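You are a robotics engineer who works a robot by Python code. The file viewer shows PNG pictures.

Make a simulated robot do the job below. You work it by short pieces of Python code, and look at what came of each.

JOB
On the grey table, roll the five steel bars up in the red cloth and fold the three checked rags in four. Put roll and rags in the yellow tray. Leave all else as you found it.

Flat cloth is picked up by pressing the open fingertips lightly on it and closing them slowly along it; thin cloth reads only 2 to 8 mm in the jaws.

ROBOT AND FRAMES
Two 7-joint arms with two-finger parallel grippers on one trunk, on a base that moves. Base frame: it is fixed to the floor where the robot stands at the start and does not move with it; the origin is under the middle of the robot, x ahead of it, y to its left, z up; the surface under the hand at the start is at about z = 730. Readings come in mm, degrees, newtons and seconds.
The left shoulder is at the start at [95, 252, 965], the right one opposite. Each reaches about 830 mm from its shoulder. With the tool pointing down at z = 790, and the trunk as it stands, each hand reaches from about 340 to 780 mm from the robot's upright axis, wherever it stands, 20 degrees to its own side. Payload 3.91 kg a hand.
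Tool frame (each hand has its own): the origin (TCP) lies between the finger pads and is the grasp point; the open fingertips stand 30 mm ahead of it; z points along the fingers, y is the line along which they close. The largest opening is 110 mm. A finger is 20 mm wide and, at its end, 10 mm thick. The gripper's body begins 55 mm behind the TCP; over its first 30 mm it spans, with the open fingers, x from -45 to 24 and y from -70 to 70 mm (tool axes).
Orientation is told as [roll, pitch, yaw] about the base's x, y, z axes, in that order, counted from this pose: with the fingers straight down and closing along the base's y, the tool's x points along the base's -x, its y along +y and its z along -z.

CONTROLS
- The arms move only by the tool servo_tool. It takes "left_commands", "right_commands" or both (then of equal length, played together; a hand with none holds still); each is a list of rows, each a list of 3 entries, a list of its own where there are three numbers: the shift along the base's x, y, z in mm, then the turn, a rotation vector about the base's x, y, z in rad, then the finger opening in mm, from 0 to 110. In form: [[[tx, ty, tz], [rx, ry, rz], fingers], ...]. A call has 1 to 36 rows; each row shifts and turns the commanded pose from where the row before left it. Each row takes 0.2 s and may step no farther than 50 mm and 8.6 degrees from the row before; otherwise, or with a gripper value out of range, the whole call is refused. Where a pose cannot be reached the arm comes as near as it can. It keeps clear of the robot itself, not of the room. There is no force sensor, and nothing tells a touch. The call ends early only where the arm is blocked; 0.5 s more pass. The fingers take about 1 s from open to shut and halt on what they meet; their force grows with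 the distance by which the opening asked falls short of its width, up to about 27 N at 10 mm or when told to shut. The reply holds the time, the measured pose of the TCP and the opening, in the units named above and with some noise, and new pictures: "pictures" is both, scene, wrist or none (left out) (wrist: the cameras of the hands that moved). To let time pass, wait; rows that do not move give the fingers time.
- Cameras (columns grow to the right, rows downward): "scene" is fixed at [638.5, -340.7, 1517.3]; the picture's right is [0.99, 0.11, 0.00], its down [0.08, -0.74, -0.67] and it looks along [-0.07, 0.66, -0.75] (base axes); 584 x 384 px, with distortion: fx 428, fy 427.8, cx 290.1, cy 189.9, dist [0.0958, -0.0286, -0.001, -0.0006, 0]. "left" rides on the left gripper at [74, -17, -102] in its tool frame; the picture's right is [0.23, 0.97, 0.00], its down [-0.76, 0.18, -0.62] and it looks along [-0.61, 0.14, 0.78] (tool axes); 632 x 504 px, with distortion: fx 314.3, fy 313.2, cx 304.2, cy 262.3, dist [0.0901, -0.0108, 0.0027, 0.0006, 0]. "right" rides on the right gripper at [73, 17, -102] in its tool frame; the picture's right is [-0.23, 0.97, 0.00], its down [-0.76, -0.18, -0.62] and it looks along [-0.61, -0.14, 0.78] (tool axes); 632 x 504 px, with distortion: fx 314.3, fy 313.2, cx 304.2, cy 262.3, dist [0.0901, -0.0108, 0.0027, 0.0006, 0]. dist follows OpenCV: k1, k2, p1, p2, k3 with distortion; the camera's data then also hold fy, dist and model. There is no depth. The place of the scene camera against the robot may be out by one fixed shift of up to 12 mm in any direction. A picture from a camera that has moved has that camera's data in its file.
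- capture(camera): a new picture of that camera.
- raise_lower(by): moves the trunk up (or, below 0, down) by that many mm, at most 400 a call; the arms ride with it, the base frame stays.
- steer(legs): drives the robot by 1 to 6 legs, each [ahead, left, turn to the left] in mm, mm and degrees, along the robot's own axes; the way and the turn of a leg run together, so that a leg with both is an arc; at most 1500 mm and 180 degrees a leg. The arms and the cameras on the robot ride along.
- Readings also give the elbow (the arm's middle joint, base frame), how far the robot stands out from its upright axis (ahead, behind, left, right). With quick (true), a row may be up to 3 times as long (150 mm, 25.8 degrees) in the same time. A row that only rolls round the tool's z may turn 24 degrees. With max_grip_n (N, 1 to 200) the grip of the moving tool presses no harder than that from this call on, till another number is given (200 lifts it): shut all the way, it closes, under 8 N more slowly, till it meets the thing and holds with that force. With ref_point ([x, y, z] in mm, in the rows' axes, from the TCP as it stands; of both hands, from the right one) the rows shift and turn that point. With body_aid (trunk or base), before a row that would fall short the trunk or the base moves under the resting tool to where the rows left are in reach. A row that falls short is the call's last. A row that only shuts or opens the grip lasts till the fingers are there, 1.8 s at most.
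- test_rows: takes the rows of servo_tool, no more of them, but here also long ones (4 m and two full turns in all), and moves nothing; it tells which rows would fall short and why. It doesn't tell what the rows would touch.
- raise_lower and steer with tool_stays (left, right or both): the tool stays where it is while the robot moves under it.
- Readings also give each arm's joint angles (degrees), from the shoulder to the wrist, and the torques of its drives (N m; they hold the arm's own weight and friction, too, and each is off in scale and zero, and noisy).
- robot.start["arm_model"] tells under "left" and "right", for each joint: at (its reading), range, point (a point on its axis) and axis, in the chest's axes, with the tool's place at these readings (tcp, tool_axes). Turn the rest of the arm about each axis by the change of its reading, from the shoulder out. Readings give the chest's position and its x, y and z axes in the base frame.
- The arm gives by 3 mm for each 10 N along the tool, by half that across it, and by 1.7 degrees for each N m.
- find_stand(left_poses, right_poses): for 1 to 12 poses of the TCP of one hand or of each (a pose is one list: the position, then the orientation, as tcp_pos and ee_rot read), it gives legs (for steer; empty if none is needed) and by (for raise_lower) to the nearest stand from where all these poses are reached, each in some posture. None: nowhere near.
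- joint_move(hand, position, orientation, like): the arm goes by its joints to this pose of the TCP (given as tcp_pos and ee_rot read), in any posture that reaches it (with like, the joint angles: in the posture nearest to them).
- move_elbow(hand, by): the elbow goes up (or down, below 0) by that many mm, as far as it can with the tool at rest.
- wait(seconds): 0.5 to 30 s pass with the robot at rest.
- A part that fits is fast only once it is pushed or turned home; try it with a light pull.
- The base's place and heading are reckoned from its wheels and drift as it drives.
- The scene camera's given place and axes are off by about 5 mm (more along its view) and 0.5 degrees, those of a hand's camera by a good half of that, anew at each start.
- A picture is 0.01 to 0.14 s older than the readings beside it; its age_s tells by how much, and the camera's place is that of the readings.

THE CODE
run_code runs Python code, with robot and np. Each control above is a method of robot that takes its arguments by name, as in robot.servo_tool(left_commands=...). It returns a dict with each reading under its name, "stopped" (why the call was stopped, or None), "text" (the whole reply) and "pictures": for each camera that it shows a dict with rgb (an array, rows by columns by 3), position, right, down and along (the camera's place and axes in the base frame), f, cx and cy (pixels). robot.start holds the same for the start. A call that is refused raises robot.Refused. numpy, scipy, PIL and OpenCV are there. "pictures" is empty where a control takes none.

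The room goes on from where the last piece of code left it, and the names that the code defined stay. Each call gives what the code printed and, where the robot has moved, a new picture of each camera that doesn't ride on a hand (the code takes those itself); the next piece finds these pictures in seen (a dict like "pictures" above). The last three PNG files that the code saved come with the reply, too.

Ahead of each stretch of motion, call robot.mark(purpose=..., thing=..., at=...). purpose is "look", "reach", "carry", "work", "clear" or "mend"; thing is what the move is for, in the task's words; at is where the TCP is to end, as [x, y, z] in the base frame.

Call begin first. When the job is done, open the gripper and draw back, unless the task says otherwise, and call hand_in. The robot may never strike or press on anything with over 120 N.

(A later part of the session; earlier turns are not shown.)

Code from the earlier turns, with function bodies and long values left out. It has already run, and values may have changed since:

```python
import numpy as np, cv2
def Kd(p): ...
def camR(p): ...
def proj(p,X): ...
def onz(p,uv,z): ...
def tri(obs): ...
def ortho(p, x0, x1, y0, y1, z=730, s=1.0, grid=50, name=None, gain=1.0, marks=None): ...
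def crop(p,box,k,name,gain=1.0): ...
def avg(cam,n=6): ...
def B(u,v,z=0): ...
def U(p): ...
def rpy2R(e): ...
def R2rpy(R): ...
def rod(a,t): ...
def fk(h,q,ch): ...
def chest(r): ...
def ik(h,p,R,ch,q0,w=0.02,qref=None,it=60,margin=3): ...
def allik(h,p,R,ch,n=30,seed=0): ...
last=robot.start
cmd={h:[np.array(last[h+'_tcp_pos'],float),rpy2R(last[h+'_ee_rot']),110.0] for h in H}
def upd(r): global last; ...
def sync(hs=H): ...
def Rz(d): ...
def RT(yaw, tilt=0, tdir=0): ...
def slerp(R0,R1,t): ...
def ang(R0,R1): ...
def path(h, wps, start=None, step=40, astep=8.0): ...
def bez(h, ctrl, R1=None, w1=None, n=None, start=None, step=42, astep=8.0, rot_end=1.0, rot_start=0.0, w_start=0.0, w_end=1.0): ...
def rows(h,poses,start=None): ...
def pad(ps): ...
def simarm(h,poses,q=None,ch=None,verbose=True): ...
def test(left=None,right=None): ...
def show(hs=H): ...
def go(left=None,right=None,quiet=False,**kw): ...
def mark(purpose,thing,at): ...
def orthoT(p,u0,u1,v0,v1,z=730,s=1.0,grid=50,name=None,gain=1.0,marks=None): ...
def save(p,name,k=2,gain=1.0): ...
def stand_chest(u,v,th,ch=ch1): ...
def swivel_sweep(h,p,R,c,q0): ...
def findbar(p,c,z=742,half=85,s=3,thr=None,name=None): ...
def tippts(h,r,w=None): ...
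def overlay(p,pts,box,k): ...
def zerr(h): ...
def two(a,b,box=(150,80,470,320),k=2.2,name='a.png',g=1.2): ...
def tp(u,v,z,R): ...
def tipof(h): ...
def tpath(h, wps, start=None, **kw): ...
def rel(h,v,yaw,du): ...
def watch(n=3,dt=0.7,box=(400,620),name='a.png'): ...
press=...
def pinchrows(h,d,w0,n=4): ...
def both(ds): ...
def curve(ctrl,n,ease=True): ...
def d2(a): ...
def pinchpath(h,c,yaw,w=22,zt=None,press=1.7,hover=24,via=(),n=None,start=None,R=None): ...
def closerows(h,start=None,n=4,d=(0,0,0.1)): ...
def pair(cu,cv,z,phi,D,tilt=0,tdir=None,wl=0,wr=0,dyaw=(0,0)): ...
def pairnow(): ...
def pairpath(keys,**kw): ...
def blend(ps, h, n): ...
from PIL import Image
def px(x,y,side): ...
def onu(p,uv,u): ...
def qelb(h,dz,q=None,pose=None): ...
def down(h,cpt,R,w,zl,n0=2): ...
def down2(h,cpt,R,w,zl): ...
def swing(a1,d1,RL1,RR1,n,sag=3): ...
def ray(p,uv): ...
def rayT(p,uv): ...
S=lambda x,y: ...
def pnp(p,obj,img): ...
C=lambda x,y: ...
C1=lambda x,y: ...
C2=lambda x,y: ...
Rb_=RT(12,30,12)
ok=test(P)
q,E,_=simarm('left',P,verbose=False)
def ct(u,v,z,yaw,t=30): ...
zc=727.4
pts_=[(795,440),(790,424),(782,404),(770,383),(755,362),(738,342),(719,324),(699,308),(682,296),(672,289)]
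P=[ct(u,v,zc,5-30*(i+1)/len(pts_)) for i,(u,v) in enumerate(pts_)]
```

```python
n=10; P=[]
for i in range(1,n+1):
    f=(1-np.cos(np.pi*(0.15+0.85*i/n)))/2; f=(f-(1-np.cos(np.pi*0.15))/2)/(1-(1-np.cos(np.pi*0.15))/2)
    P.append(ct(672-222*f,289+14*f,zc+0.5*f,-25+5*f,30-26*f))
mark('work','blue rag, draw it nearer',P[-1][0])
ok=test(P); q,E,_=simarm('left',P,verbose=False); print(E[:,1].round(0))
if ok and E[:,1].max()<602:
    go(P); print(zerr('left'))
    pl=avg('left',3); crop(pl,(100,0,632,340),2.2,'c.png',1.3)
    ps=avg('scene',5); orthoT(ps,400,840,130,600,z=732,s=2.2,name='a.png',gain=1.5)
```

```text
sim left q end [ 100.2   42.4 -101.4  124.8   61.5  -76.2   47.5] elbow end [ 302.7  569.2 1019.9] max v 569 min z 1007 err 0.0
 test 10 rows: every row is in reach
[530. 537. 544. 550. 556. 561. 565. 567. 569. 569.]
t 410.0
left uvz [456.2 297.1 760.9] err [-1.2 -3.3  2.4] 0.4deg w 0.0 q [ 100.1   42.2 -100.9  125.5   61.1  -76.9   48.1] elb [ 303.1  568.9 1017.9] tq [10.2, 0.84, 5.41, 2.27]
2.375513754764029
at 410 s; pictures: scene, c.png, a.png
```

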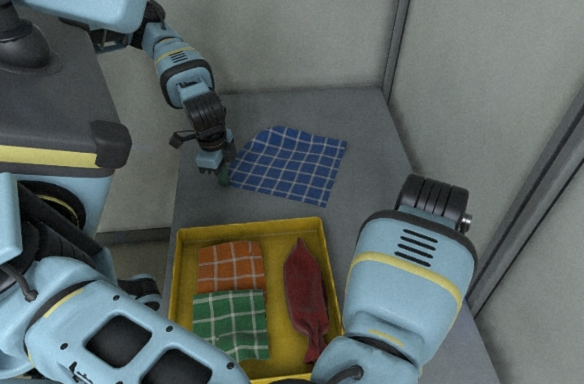

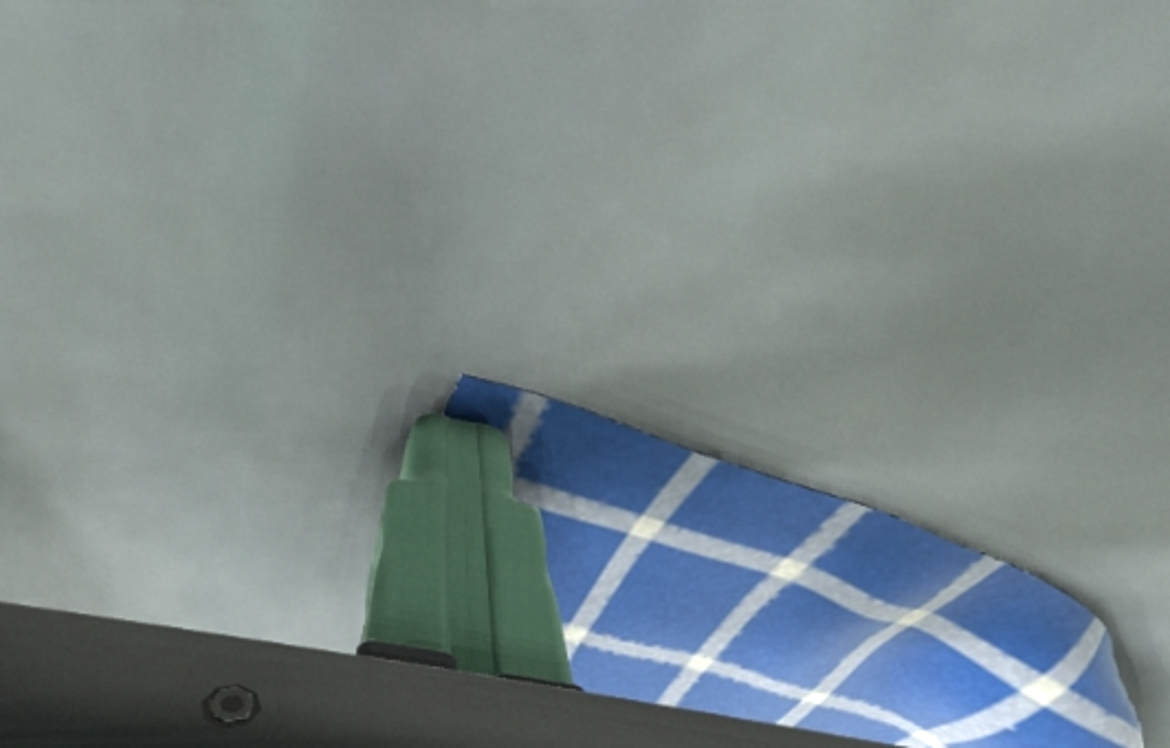

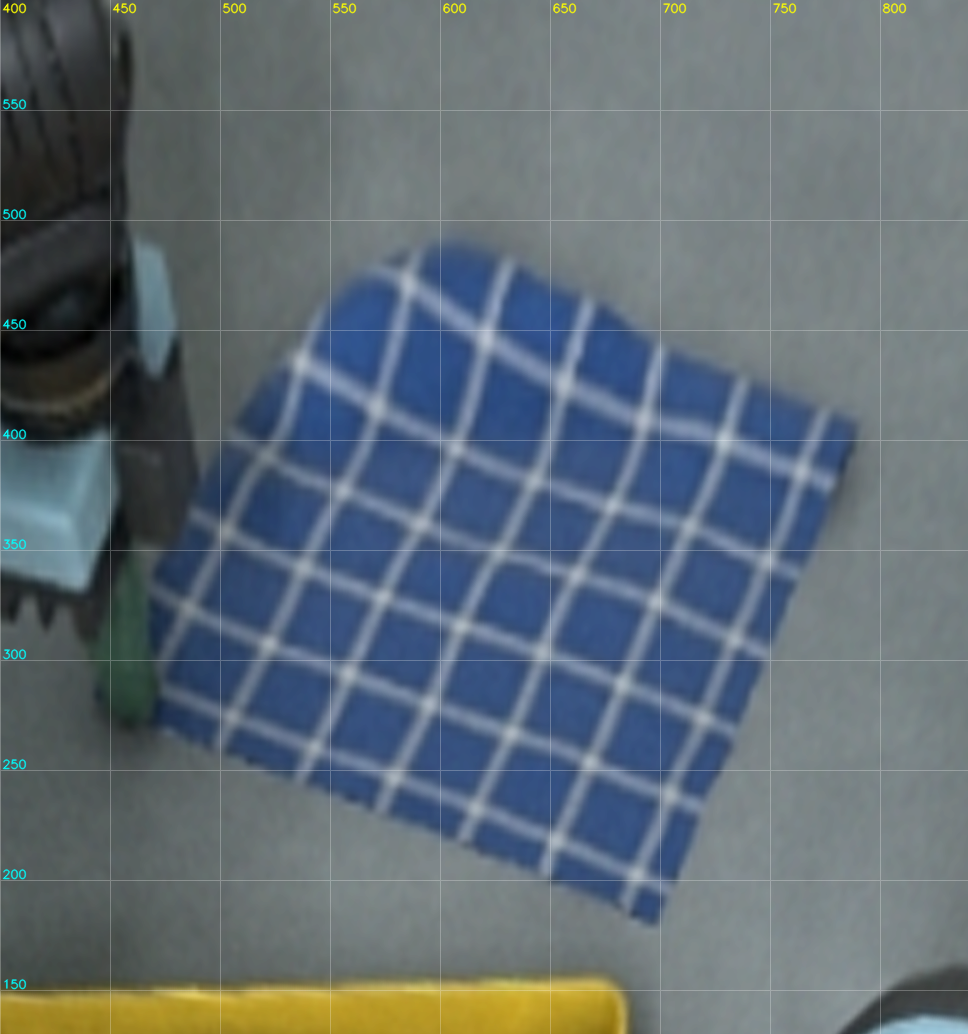

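```python
import inspect
print(cmd)
ps=avg('scene',4)
orthoT(ps,330,950,-240,690,z=729.5,s=1.3,name='a.png')
```

```text
{'left': [array([390.4, 383.4, 758.5]), array([[-1. ,  0.2,  0.1],
       [ 0.2,  1. , -0. ],
       [-0.1,  0. , -1. ]]), 0.0], 'right': [array([759.9,  -2.4, 930. ]), array([[ 0.2, -1. ,  0. ],
       [-1. , -0.2,  0. ],
       [ 0. ,  0. , -1. ]]), 50.0]}
at 410 s; pictures: a.png
```

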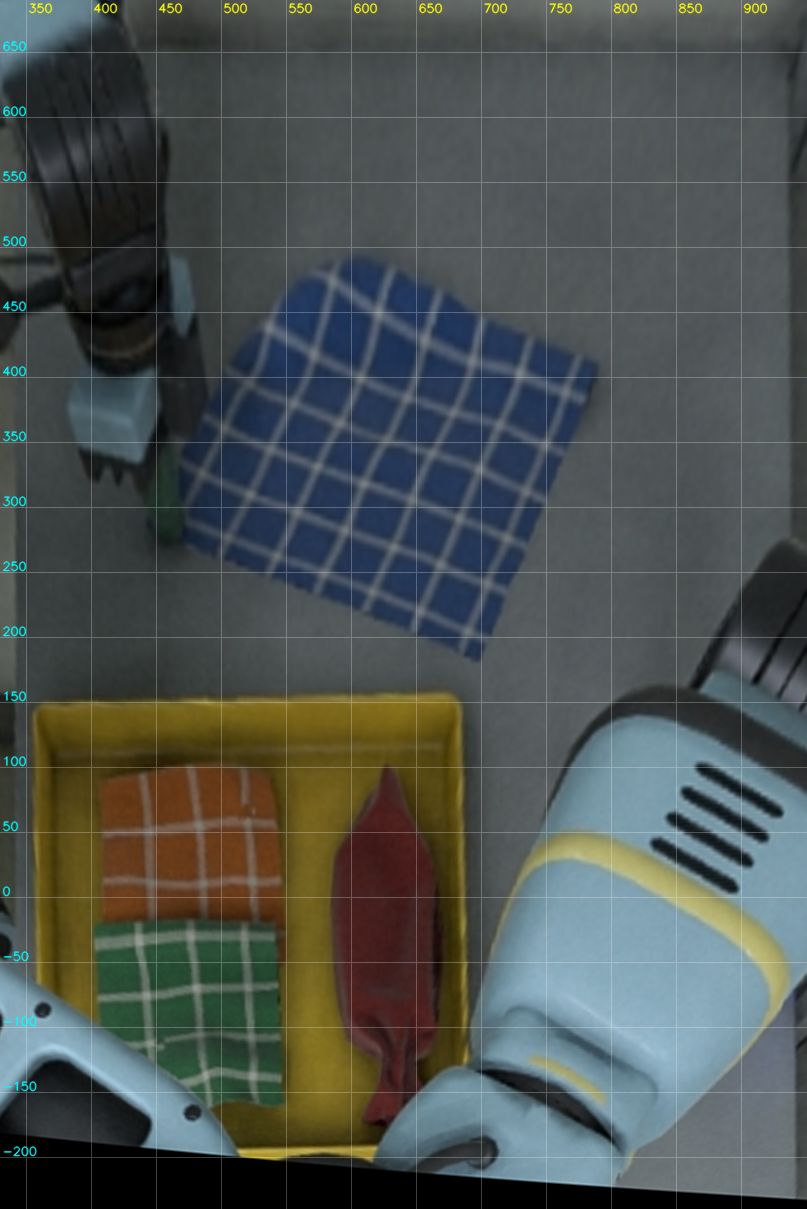

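```python
pl=avg('left',3)
Image.fromarray(np.clip(pl['rgb']*1.2,0,255).astype(np.uint8)).save('b.png')
crop(ps,(0,0,584,384),2,'a.png',1.3)
show()
print(last['chest'] if 'chest' in last else [k for k in last.keys()])
```

```text
left uvz [456.2 297.1 760.9] err [-1.2 -3.3  2.4] 0.4deg w 0.0 q [ 100.1   42.2 -100.9  125.5   61.1  -76.9   48.1] elb [ 303.1  568.9 1017.9] tq [10.2, 0.84, 5.41, 2.27]
right uvz [ 745.3 -149.8  930.8] err [0.3 0.2 0.8] 0.2deg w 50.4 q [ 133.8   63.8 -107.1  103.5   95.5  -84.8  -32.2] elb [ 557.1 -393.8 1145.9] tq [19.73, -2.64, 8.65, -0.56]
['stopped', 'text', 'time', 'left_tcp_pos', 'left_ee_rot', 'left_width', 'left_joint angles', 'left_joint torques', 'left_elbow', 'right_tcp_pos', 'right_ee_rot', 'right_width', 'right_joint angles', 'right_joint torques', 'right_elbow', "left joints allow a turn about the tool's z of", 'trunk travel left (down, up)', 'robot x, y, heading', 'stands out', 'chest position', 'chest axes', 'pictures']
at 410 s; pictures: b.png, a.png
```

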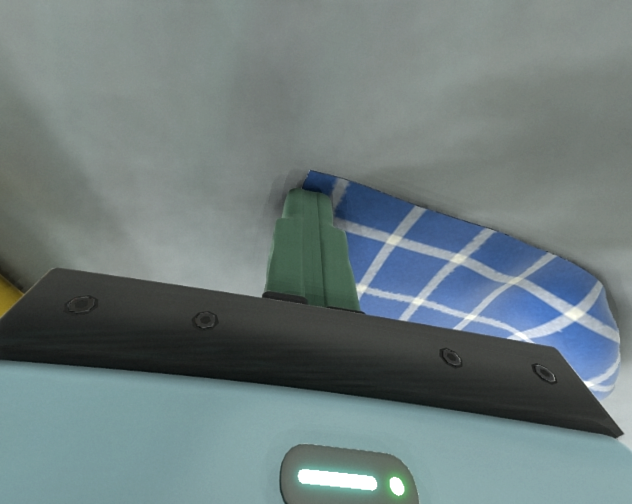

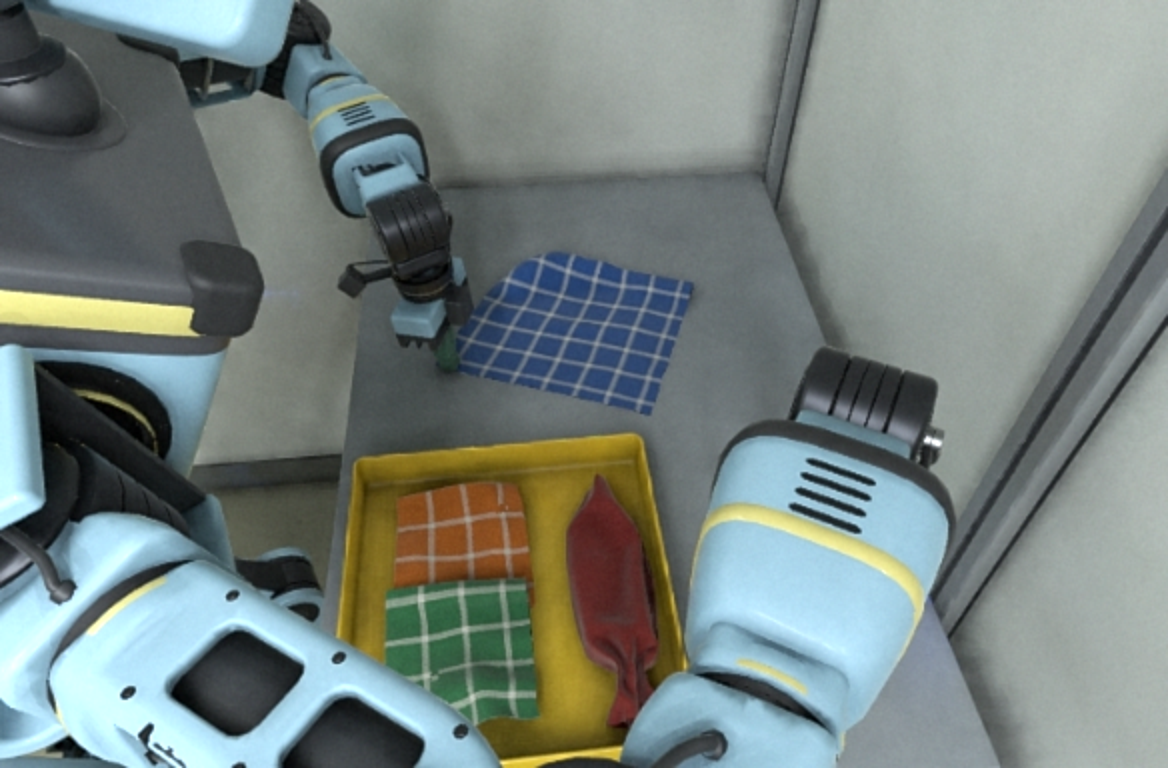

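```python
orthoT(ps,420,820,150,520,z=729.5,s=2.6,name='a.png',gain=1.4)
orthoT(pl,400,700,230,520,z=729.5,s=3,name='b.png',gain=1.2)
yaw=68
Rl=RT(yaw);Rr=RT(yaw)
L=bez('left',[cmd['left'][0]+[0,0,45],tp(487,290,775,Rl)],Rl,52,rot_start=0.15,w_start=0.25,n=13)
Rt=bez('right',[B(735,60,930),B(690,200,880),tp(681,211,775,Rr)],Rr,52,n=13)
test(L,Rt)
q,E,e=simarm('left',L); print(E)
```

```text
sim left q end [ 96.3  37.5 -86.1 120.4  69.5 -90.4 130.9] elbow end [ 321.8  550.5 1003.5] max v 570 min z 1003 err 0.2
 sim right q end [ 116.8    6.3 -108.2   70.9   94.1  -71.9   15.8] elbow end [ 619.7  -76.7 1088.4] max v -77 min z 1088 err 0.0
 test 13 rows: every row is in reach
 sim left q end [ 96.3  37.5 -86.1 120.4  69.5 -90.4 130.9] elbow end [ 321.8  550.5 1003.5] max v 570 min z 1003 err 0.2
[[ 302.3  569.9 1020.8]
 [ 302.6  570.5 1022.9]
 [ 302.7  570.  1021.7]
 [ 303.1  569.3 1020.5]
 [ 304.   568.4 1019.2]
 [ 305.2  567.2 1018. ]
 [ 306.8  565.7 1016.6]
 [ 308.8  563.9 1015.2]
 [ 311.2  561.8 1013.4]
 [ 313.8  559.3 1011.4]
 [ 316.5  556.5 1009.1]
 [ 319.2  553.6 1006.4]
 [ 321.8  550.5 1003.5]]
at 410 s; pictures: scene, a.png, b.png
```

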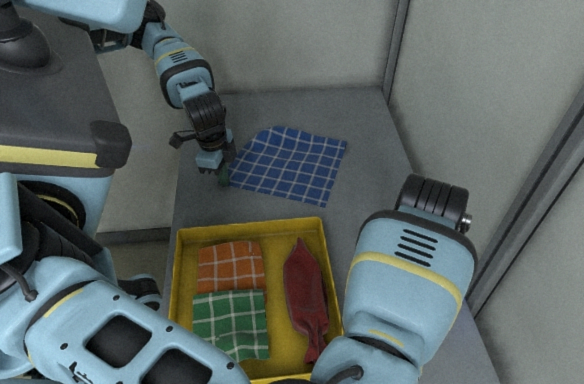

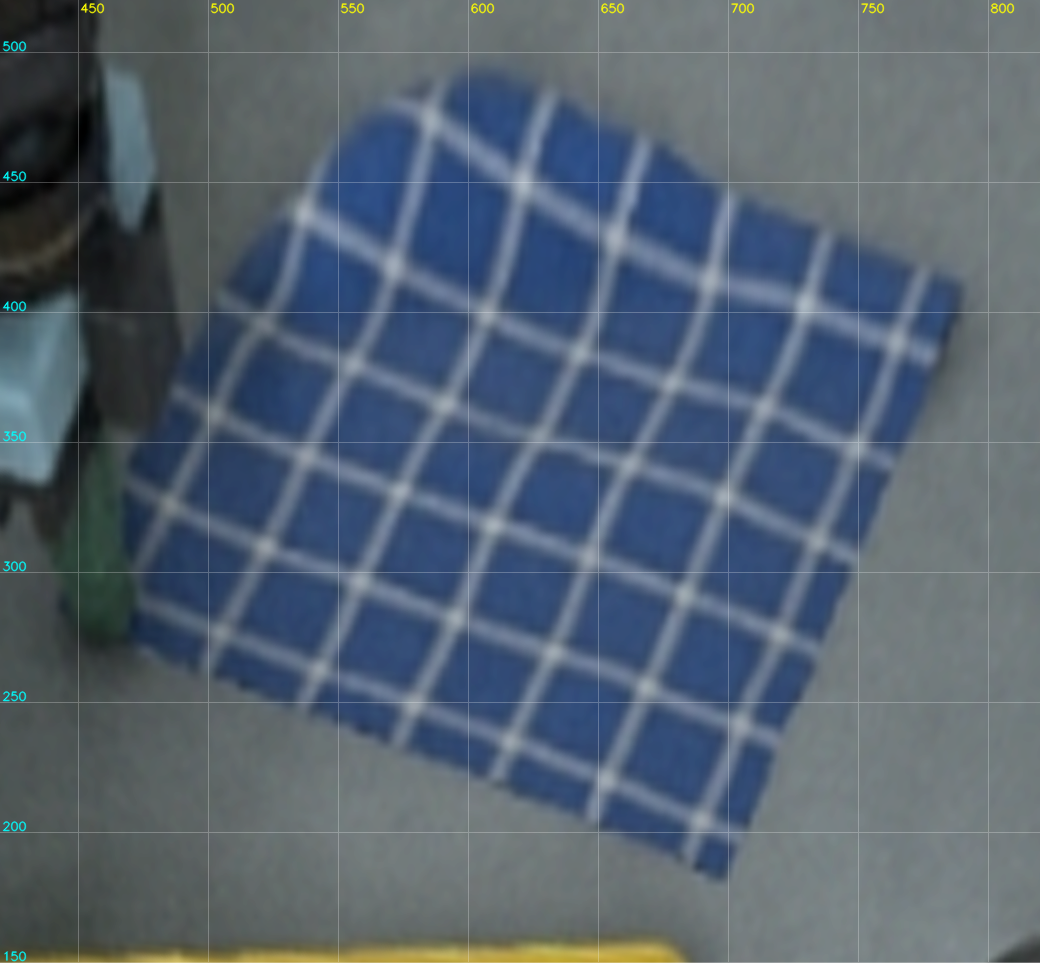

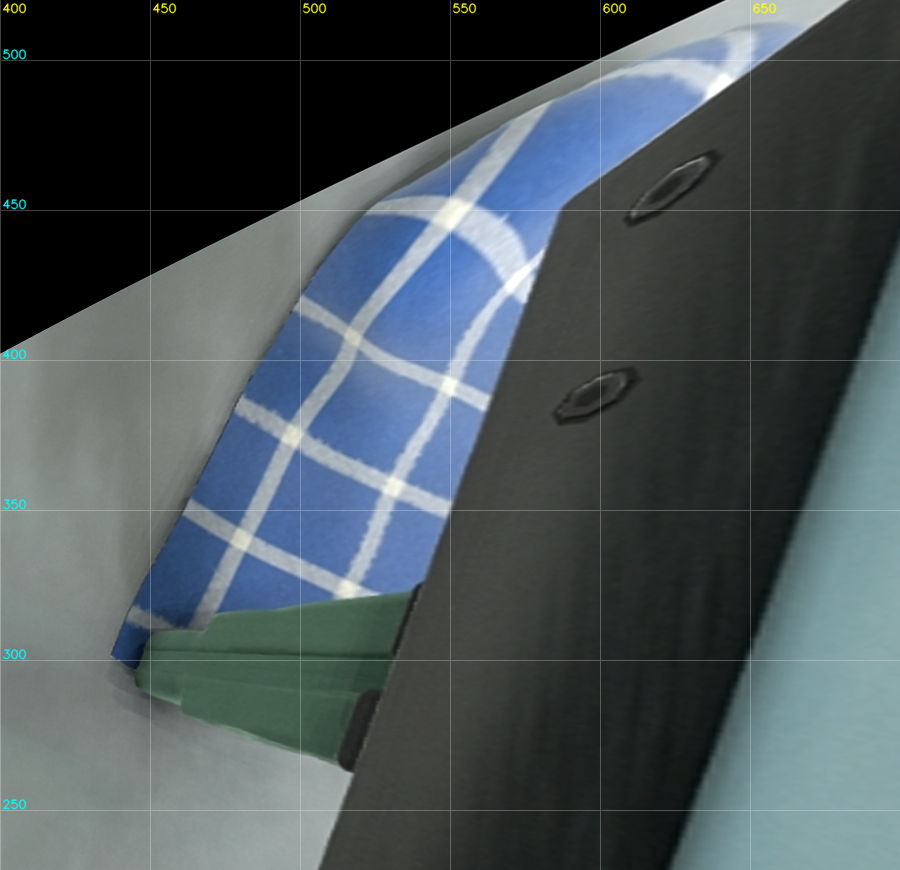

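```python
L=bez('left',[cmd['left'][0]+[0,0,40],tp(477,298,768,Rl)],Rl,52,rot_start=0.15,w_start=0.25,n=13)
Rt=bez('right',[B(735,60,930),B(690,200,880),tp(681,211,768,Rr)],Rr,52,n=13)
if test(L,Rt):
    mark('reach','blue rag, two corners of one edge',L[-1][0])
    go(L,Rt)
    pl=avg('left',3);pr=avg('right',3)
    orthoT(pl,400,600,220,400,z=729.5,s=4.5,name='a.png',grid=20)
    orthoT(pr,590,790,130,310,z=729.5,s=4.5,name='b.png',grid=20)
```

```text
sim left q end [ 95.2  39.6 -86.5 122.   68.3 -89.7 130.5] elbow end [ 310.3  557.4 1000.7] max v 570 min z 1001 err 0.1
 sim right q end [ 116.2    6.1 -108.5   70.4   93.7  -71.4   15.7] elbow end [ 619.   -75.6 1084.3] max v -76 min z 1084 err 0.0
 test 13 rows: every row is in reach
t 413.2
left uvz [476.  295.3 798.4] err [-1.  -2.7  0.4] 0.2deg w 52.5 q [ 95.1  39.2 -86.4 122.1  68.4 -89.9 130.6] elb [ 312.   556.1 1000.1] tq [12.96, 1.04, 7.59, 2.49]
right uvz [681.2 211.1 798.5] err [0.2 0.1 0.5] 0.3deg w 52.5 q [ 115.8    6.2 -107.8   70.6   92.8  -71.9   16. ] elb [ 619.1  -75.9 1083.1] tq [27.94, 0.16, 8.5, -0.22]
at 413 s; pictures: scene, a.png, b.png
```

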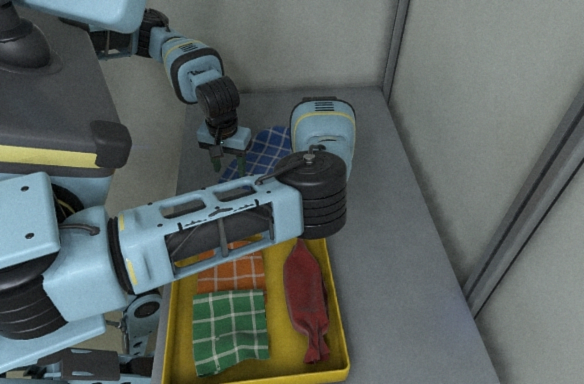

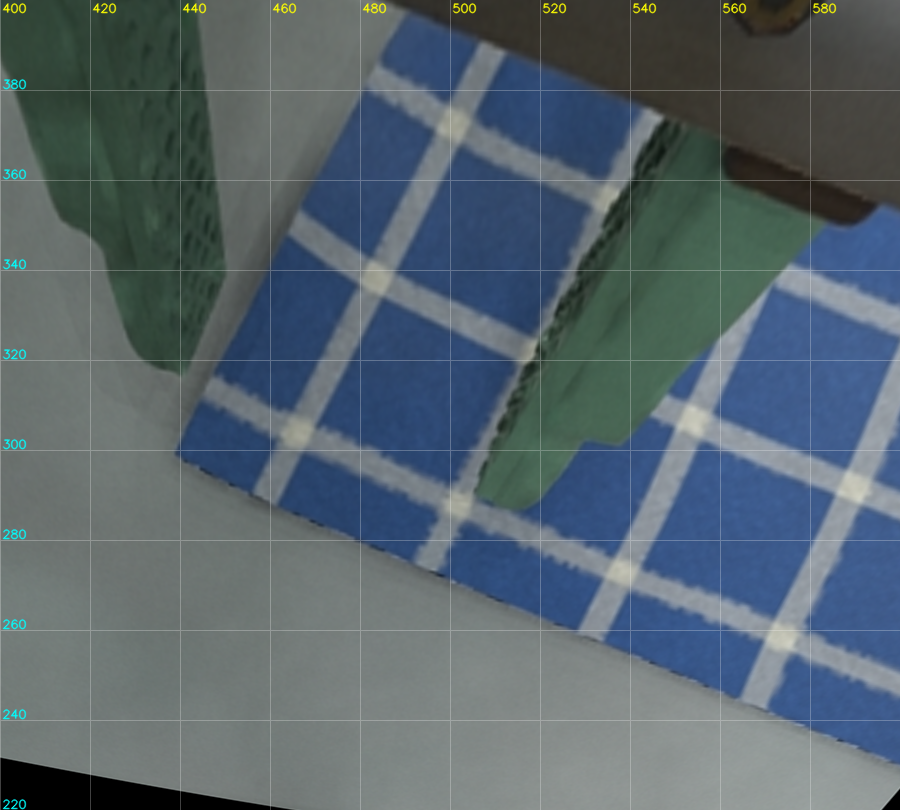

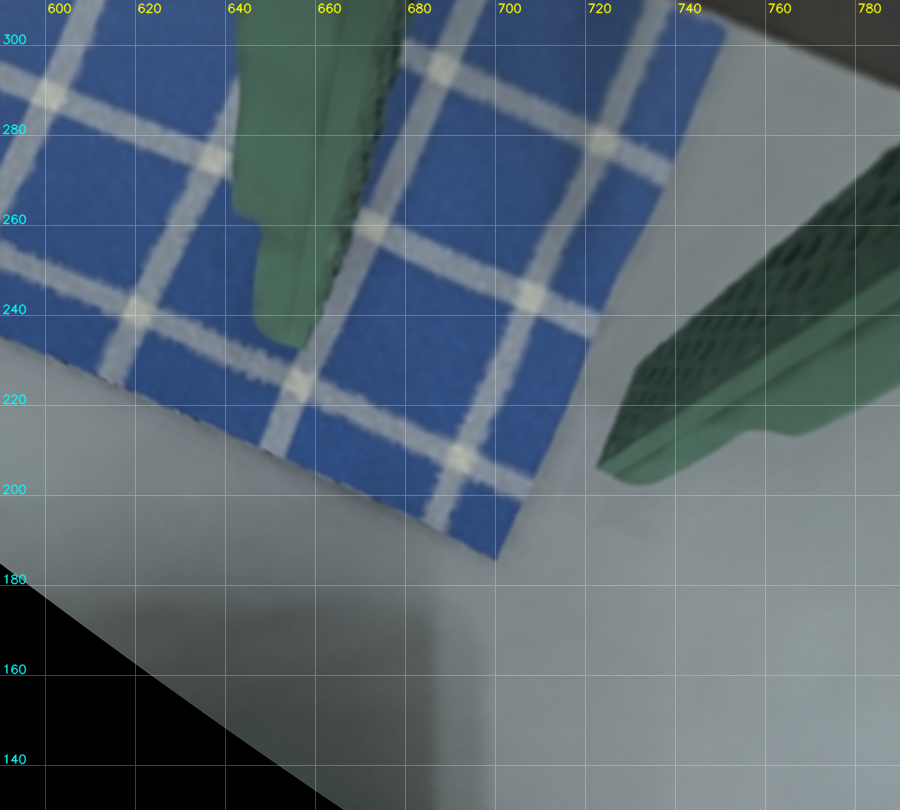

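```python
import linecache
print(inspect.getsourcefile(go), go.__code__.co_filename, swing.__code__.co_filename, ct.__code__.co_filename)
ks=[k for k in linecache.cache.keys() if not k.startswith('/')]
print(len(ks),ks[-5:])
```

```text
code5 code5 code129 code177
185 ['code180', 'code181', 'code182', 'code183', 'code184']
at 413 s; pictures: none, as the robot has not moved
```

```python
OFF=np.array([10.5,-3.5,0]); yaw=66; Rl=RT(yaw); ee=d2(-24); nn_=d2(66)
B1=np.array([439,299.]); B2=np.array([700.5,185.5])
cl=B1+34*ee+12.5*nn_+[1,2.5]; cr=B2-34*ee+12.5*nn_
print(cl,cr)
def down3(h,c,R,w,zl): return path(h,[(tp(*c,752,R),R,w,1),(tp(*c,738,R),R,w,1),(tp(*c,zl,R),R,w,1),(None,None,w,1)])
L=down3('left',cl,Rl,52,728.6); Rr=down3('right',cr,Rl,52,728.3)
dl=19*ee-7*nn_; dr=-19*ee-7*nn_
L2=closerows('left',start=L[-1],n=8,d=B(*dl,-0.3)); Rr2=closerows('right',start=Rr[-1],n=8,d=B(*dr,-0.3))
aL=cl+dl; aR=cr+dr-OFF[:2]; print('dist',np.linalg.norm(aL-aR),'mid',(aL+aR)/2)
def pair(keys,D,tilt=0):
    # keys: (mid u, mid v, tip z, yaw)
    L=[];R_=[]
    for u,v,z,y in keys:
        R=RT(y); e=d2(y+90)*D/2
        L.append((tp(u+e[0],v+e[1],z,R),R,0)); R_.append((tp(u-e[0]+OFF[0],v-e[1]+OFF[1],z,R),R,0))
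    return L,R_
m0=(aL+aR)/2
K=curve([(m0[0],m0[1],730),(m0[0]+5,m0[1]+12,800),(m0[0]+20,m0[1]+50,900),(575,320,1000),(520,321,1005)],14)
f=np.clip((np.arange(1,15)-4)/10,0,1)
keys=[(k[0],k[1],k[2],66*(1-x)) for k,x in zip(K,f)]
L3,R3=pair(keys,np.linalg.norm(aL-aR))
K2=curve([(520,321,1005),(512,321,968),(600,321,915),(687,321,832)],10); L4,R4=pair([(*k,0) for k in K2],166)
K3=curve([(687,321,832),(630,321,825),(570,321,785),(552,321,732)],8); L5,R5=pair([(*k,0) for k in K3],166)
test(L+L2+L3,Rr+Rr2+R3)
q,E,_=simarm('left',L+L2+L3+L4+L5); print(E[:,1].round(0))
q,E,_=simarm('right',Rr+Rr2+R3+R4+R5)
test(L+L2[-1:]+L3+L4+L5,Rr+Rr2[-1:]+R3+R4+R5)
```

```text
[476.1 299.1] [674.5 210.7]
dist 168.14776777461051 mid [567.2 250.3]
 sim left q end [ 119.6   46.9  -70.3  110.    97.5 -108.7   44.9] elbow end [ 293.8  588.6 1123. ] max v 589 min z 981 err 0.1
 sim right q end [142.7   3.5 -96.2  92.6 113.5 -84.7 106.1] elbow end [ 589.2  -69.1 1241.6] max v -67 min z 1060 err 0.1
 test 27 rows: every row is in reach
 sim left q end [ 95.1  42.7 -85.   99.6  70.8 -81.9  38. ] elbow end [ 296.1  568.2 1005.4] max v 590 min z 981 err 0.1
[557. 555. 553. 553. 552. 550. 549. 547. 545. 544. 542. 541. 541. 543. 546. 550. 554. 563. 570. 575. 578. 579. 580. 583. 587. 589. 589. 590. 590. 585. 575.
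 562. 549. 534. 519. 507. 499. 509. 524. 540. 554. 563. 567. 568. 568.]
 sim right q end [ 117.2   -0.8 -116.1   84.5   90.7  -63.9  105. ] elbow end [ 605.1  -39.8 1087. ] max v -40 min z 1060 err 0.1
 sim left q end [ 95.1  42.7 -85.   99.6  70.8 -81.9  38. ] elbow end [ 296.1  568.2 1005.4] max v 590 min z 981 err 0.1
 sim right q end [ 117.3   -0.8 -116.1   84.5   90.8  -63.9  105. ] elbow end [ 605.   -39.7 1087.1] max v -40 min z 1060 err 0.1
 test 37 rows: every row is in reach
at 413 s; pictures: scene
```

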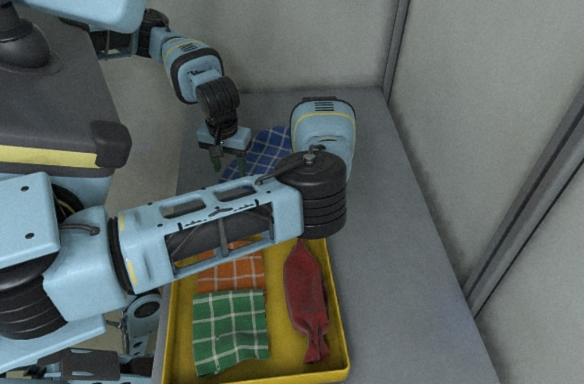

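```python
mark('reach','blue rag, two corners of one edge',L[-1][0])
go(L,Rr); press(['left','right']); print(zerr('left'),zerr('right'))
pl=avg('left',3); pr=avg('right',3)
two(pl,pr,box=(140,60,500,300),k=2.4,name='c.png',g=1.1)
```

```text
t 414.2
left uvz [476.1 296.8 760.7] err [-0.  -2.3  2.1] 0.2deg w 52.5 q [ 91.5  38.8 -88.9 118.9  63.6 -86.3 127.4] elb [306.1 552.2 984. ] tq [11.6, 0.93, 6.4, 2.52]
right uvz [674.1 211.3 759.8] err [-0.4  0.5  1.5] 0.6deg w 52.5 q [ 112.3    4.8 -110.2   68.5   91.1  -68.4   17.7] elb [ 614.2  -69.4 1061.9] tq [26.95, -1.55, 8.2, -0.48]
2.1000000000000227 1.5
at 414 s; pictures: scene, c.png
```

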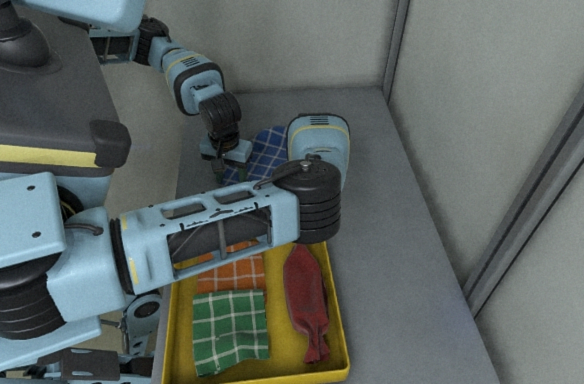

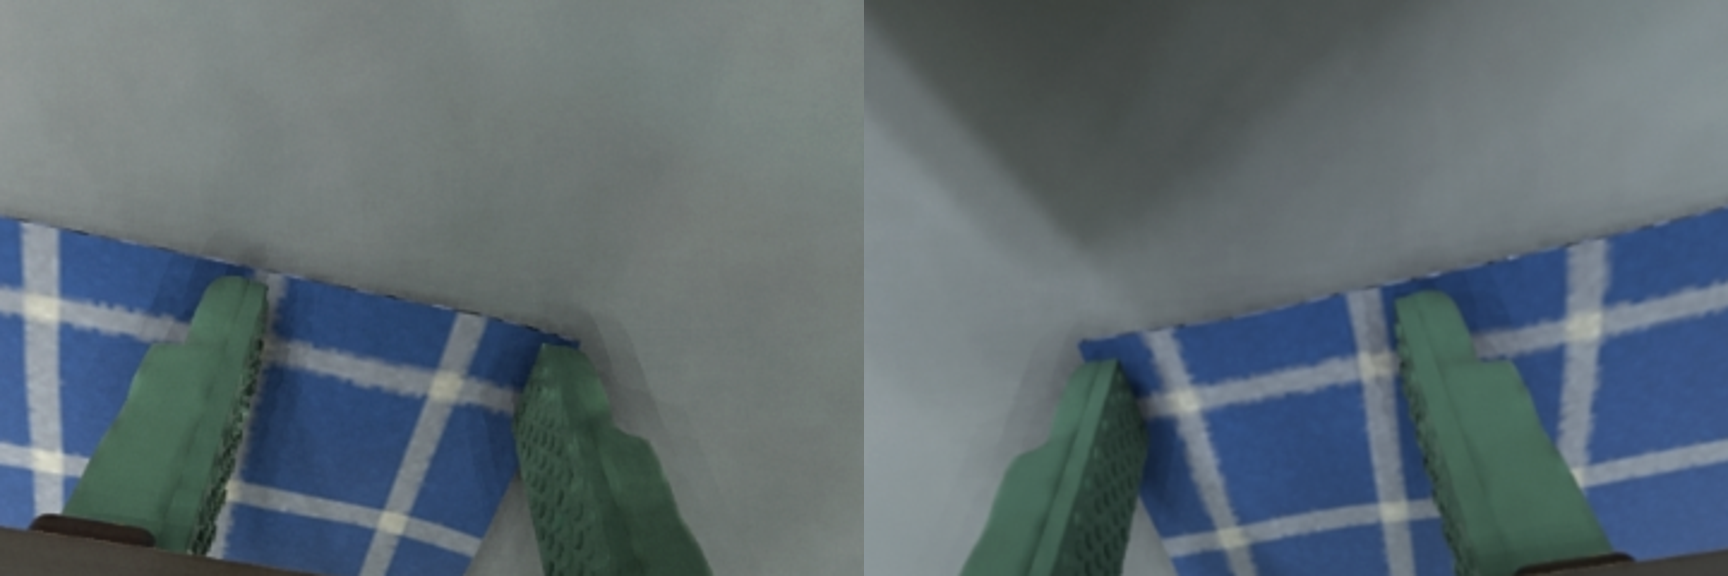

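```python
mark('work','blue rag, pinch up two corners',cmd['left'][0]+B(*dl,0))
go(closerows('left',n=8,d=B(*dl,-0.3)),closerows('right',n=8,d=B(*dr,-0.3)))
pl=avg('left',3); pr=avg('right',3)
two(pl,pr,box=(140,60,500,300),k=2.4,name='c.png',g=1.1)
```

```text
t 416.2
left uvz [489.7 283.  760.4] err [-1.  -2.   2.1] 0.2deg w 2.7 q [ 91.7  35.4 -88.5 116.2  63.6 -87.  127.9] elb [320.8 539.  980.1] tq [11.88, -0.12, 6.95, 2.37]
right uvz [654.8 212.4 759.6] err [0.5 0.3 1.6] 0.4deg w 2.7 q [ 112.6    5.3 -110.3   73.    89.5  -68.    22.4] elb [ 615.5  -72.9 1064.1] tq [26.07, -0.56, 7.48, 0.7]
at 416 s; pictures: scene, c.png
```

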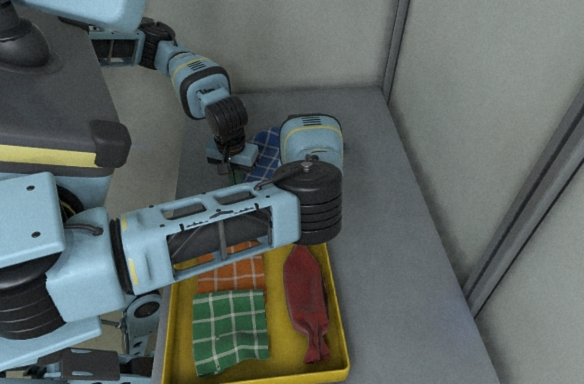

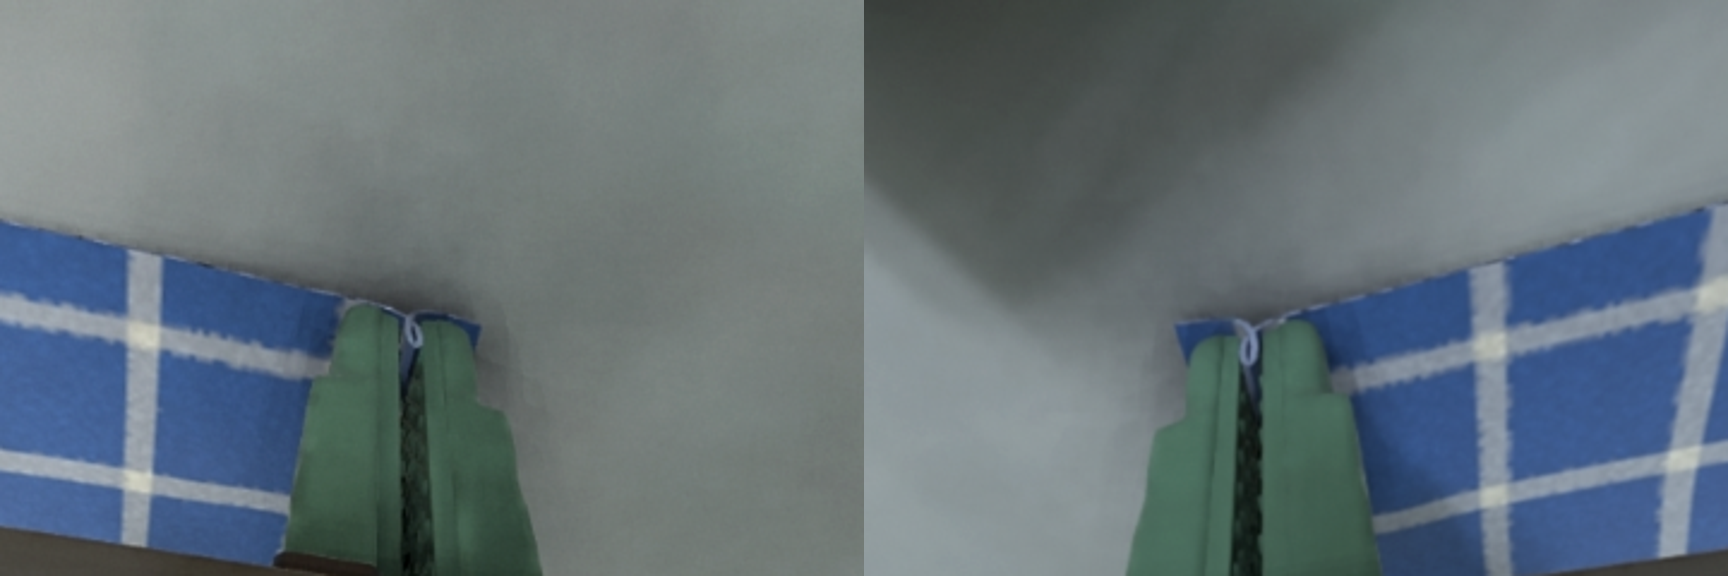

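```python
K=curve([(m0[0],m0[1],730),(m0[0]+3,m0[1]+8,800),(m0[0]+20,m0[1]+50,900),(580,320,1005),(520,321,1008)],16)
f=np.clip((np.arange(1,17)-4)/12,0,1)
keys=[(k[0],k[1],k[2],66*(1-x)) for k,x in zip(K,f)]
L3,R3=pair(keys,167)
mark('work','blue rag, hang it flat by one edge',L3[-1][0])
if test(L3,R3):
    go(L3,R3)
    pl=avg('left',3); pr=avg('right',3); ps=avg('scene',3)
    two(pl,pr,box=(0,0,632,400),k=1.4,name='c.png',g=1.1); crop(ps,(150,0,400,220),4,'b.png',1.3)
```

```text
sim left q end [ 119.4   46.7  -69.9  109.9   97.6 -109.1   45.1] elbow end [ 294.8  587.9 1123.6] max v 588 min z 984 err 0.1
 sim right q end [142.9   3.4 -96.2  92.3 113.9 -84.8 105.9] elbow end [ 588.1  -68.8 1244. ] max v -69 min z 1068 err 0.1
 test 16 rows: every row is in reach
t 420.0
left uvz [ 519.2  401.6 1038.6] err [-0.8 -2.9  0.6] 0.2deg w 2.7 q [ 125.6   47.7  -77.1  110.2  100.5 -104.9   44.8] elb [ 289.1  590.1 1144. ] tq [14.52, -1.2, 8.55, -1.34]
right uvz [ 530.9  234.6 1039. ] err [0.4 0.6 1. ] 0.2deg w 2.7 q [144.3   3.3 -97.2  92.2 114.9 -83.9 105.4] elb [ 585.7  -69.1 1249. ] tq [23.26, 2.29, 8.05, -2.7]
at 420 s; pictures: scene, c.png, b.png
```

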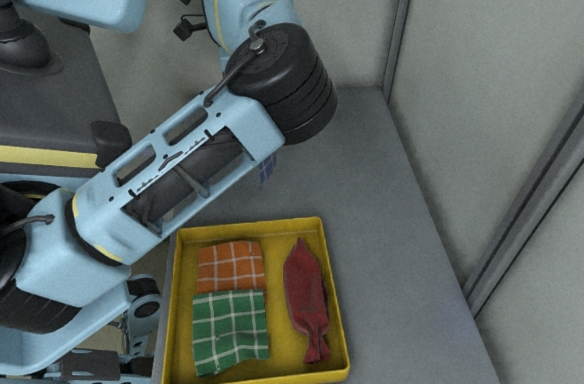

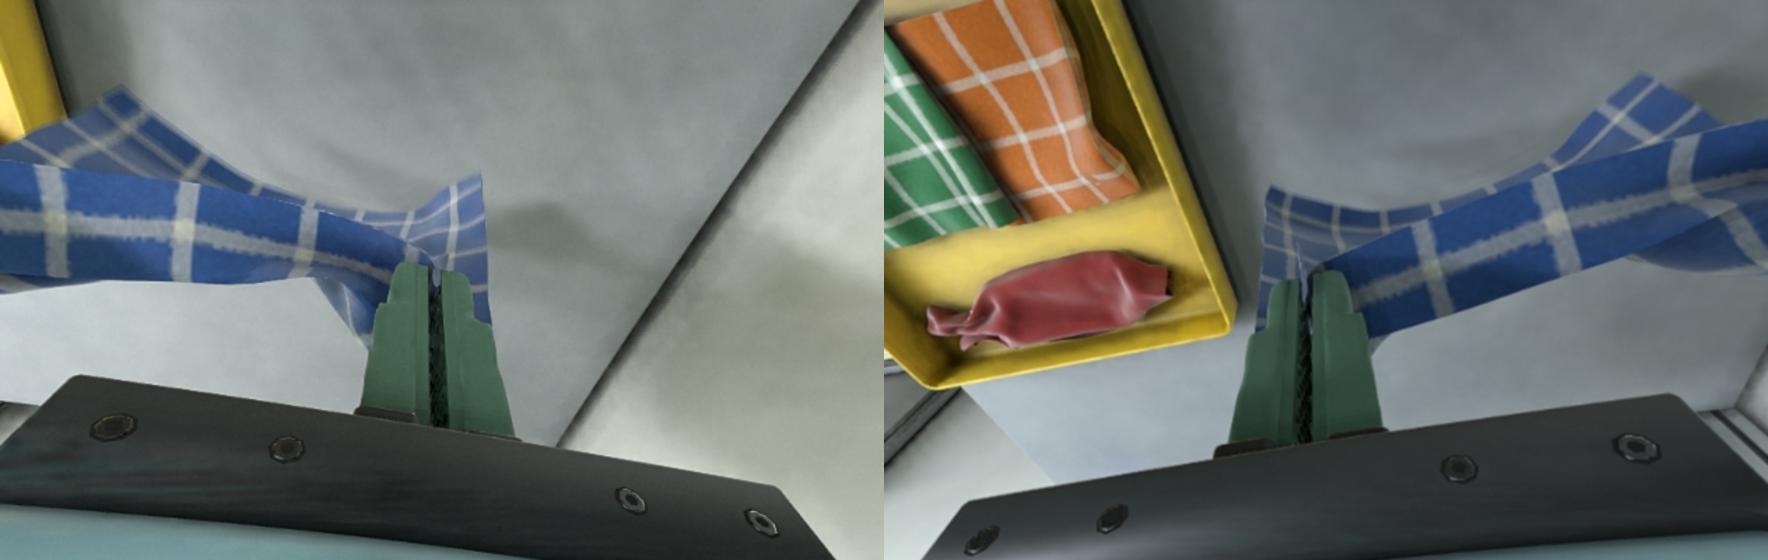

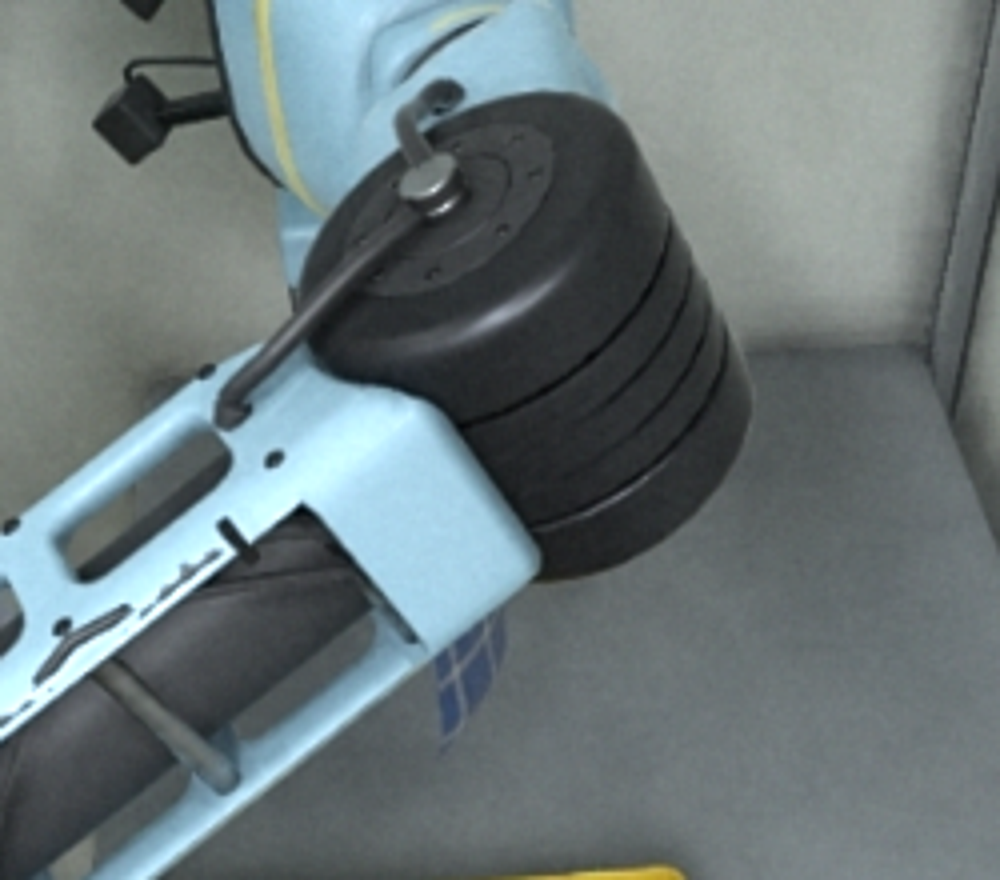

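```python
def shiftR(p):
    q=dict(p); q['position']=np.array(p['position'])-B(*OFF); return q
prs=shiftR(pr)
for nm,a,b in (('right bottom',(85.7,60.7),(275,132)),('left bottom',(343.6,122.9),(543.6,50))):
    X,res=tri([(pl,a),(prs,b)]); print(nm,U(X),res)
crop(pl,(0,20,400,280),3.5,'a.png',1.2); crop(pr,(232,20,632,280),3.5,'b.png',1.2)
```

```text
right bottom [535.3 203.6 795.7] [3.9244195128942096, 3.924419512894118]
left bottom [525.2 442.6 808.9] [3.0397544408222394, 3.039754440822311]
at 420 s; pictures: a.png, b.png
```

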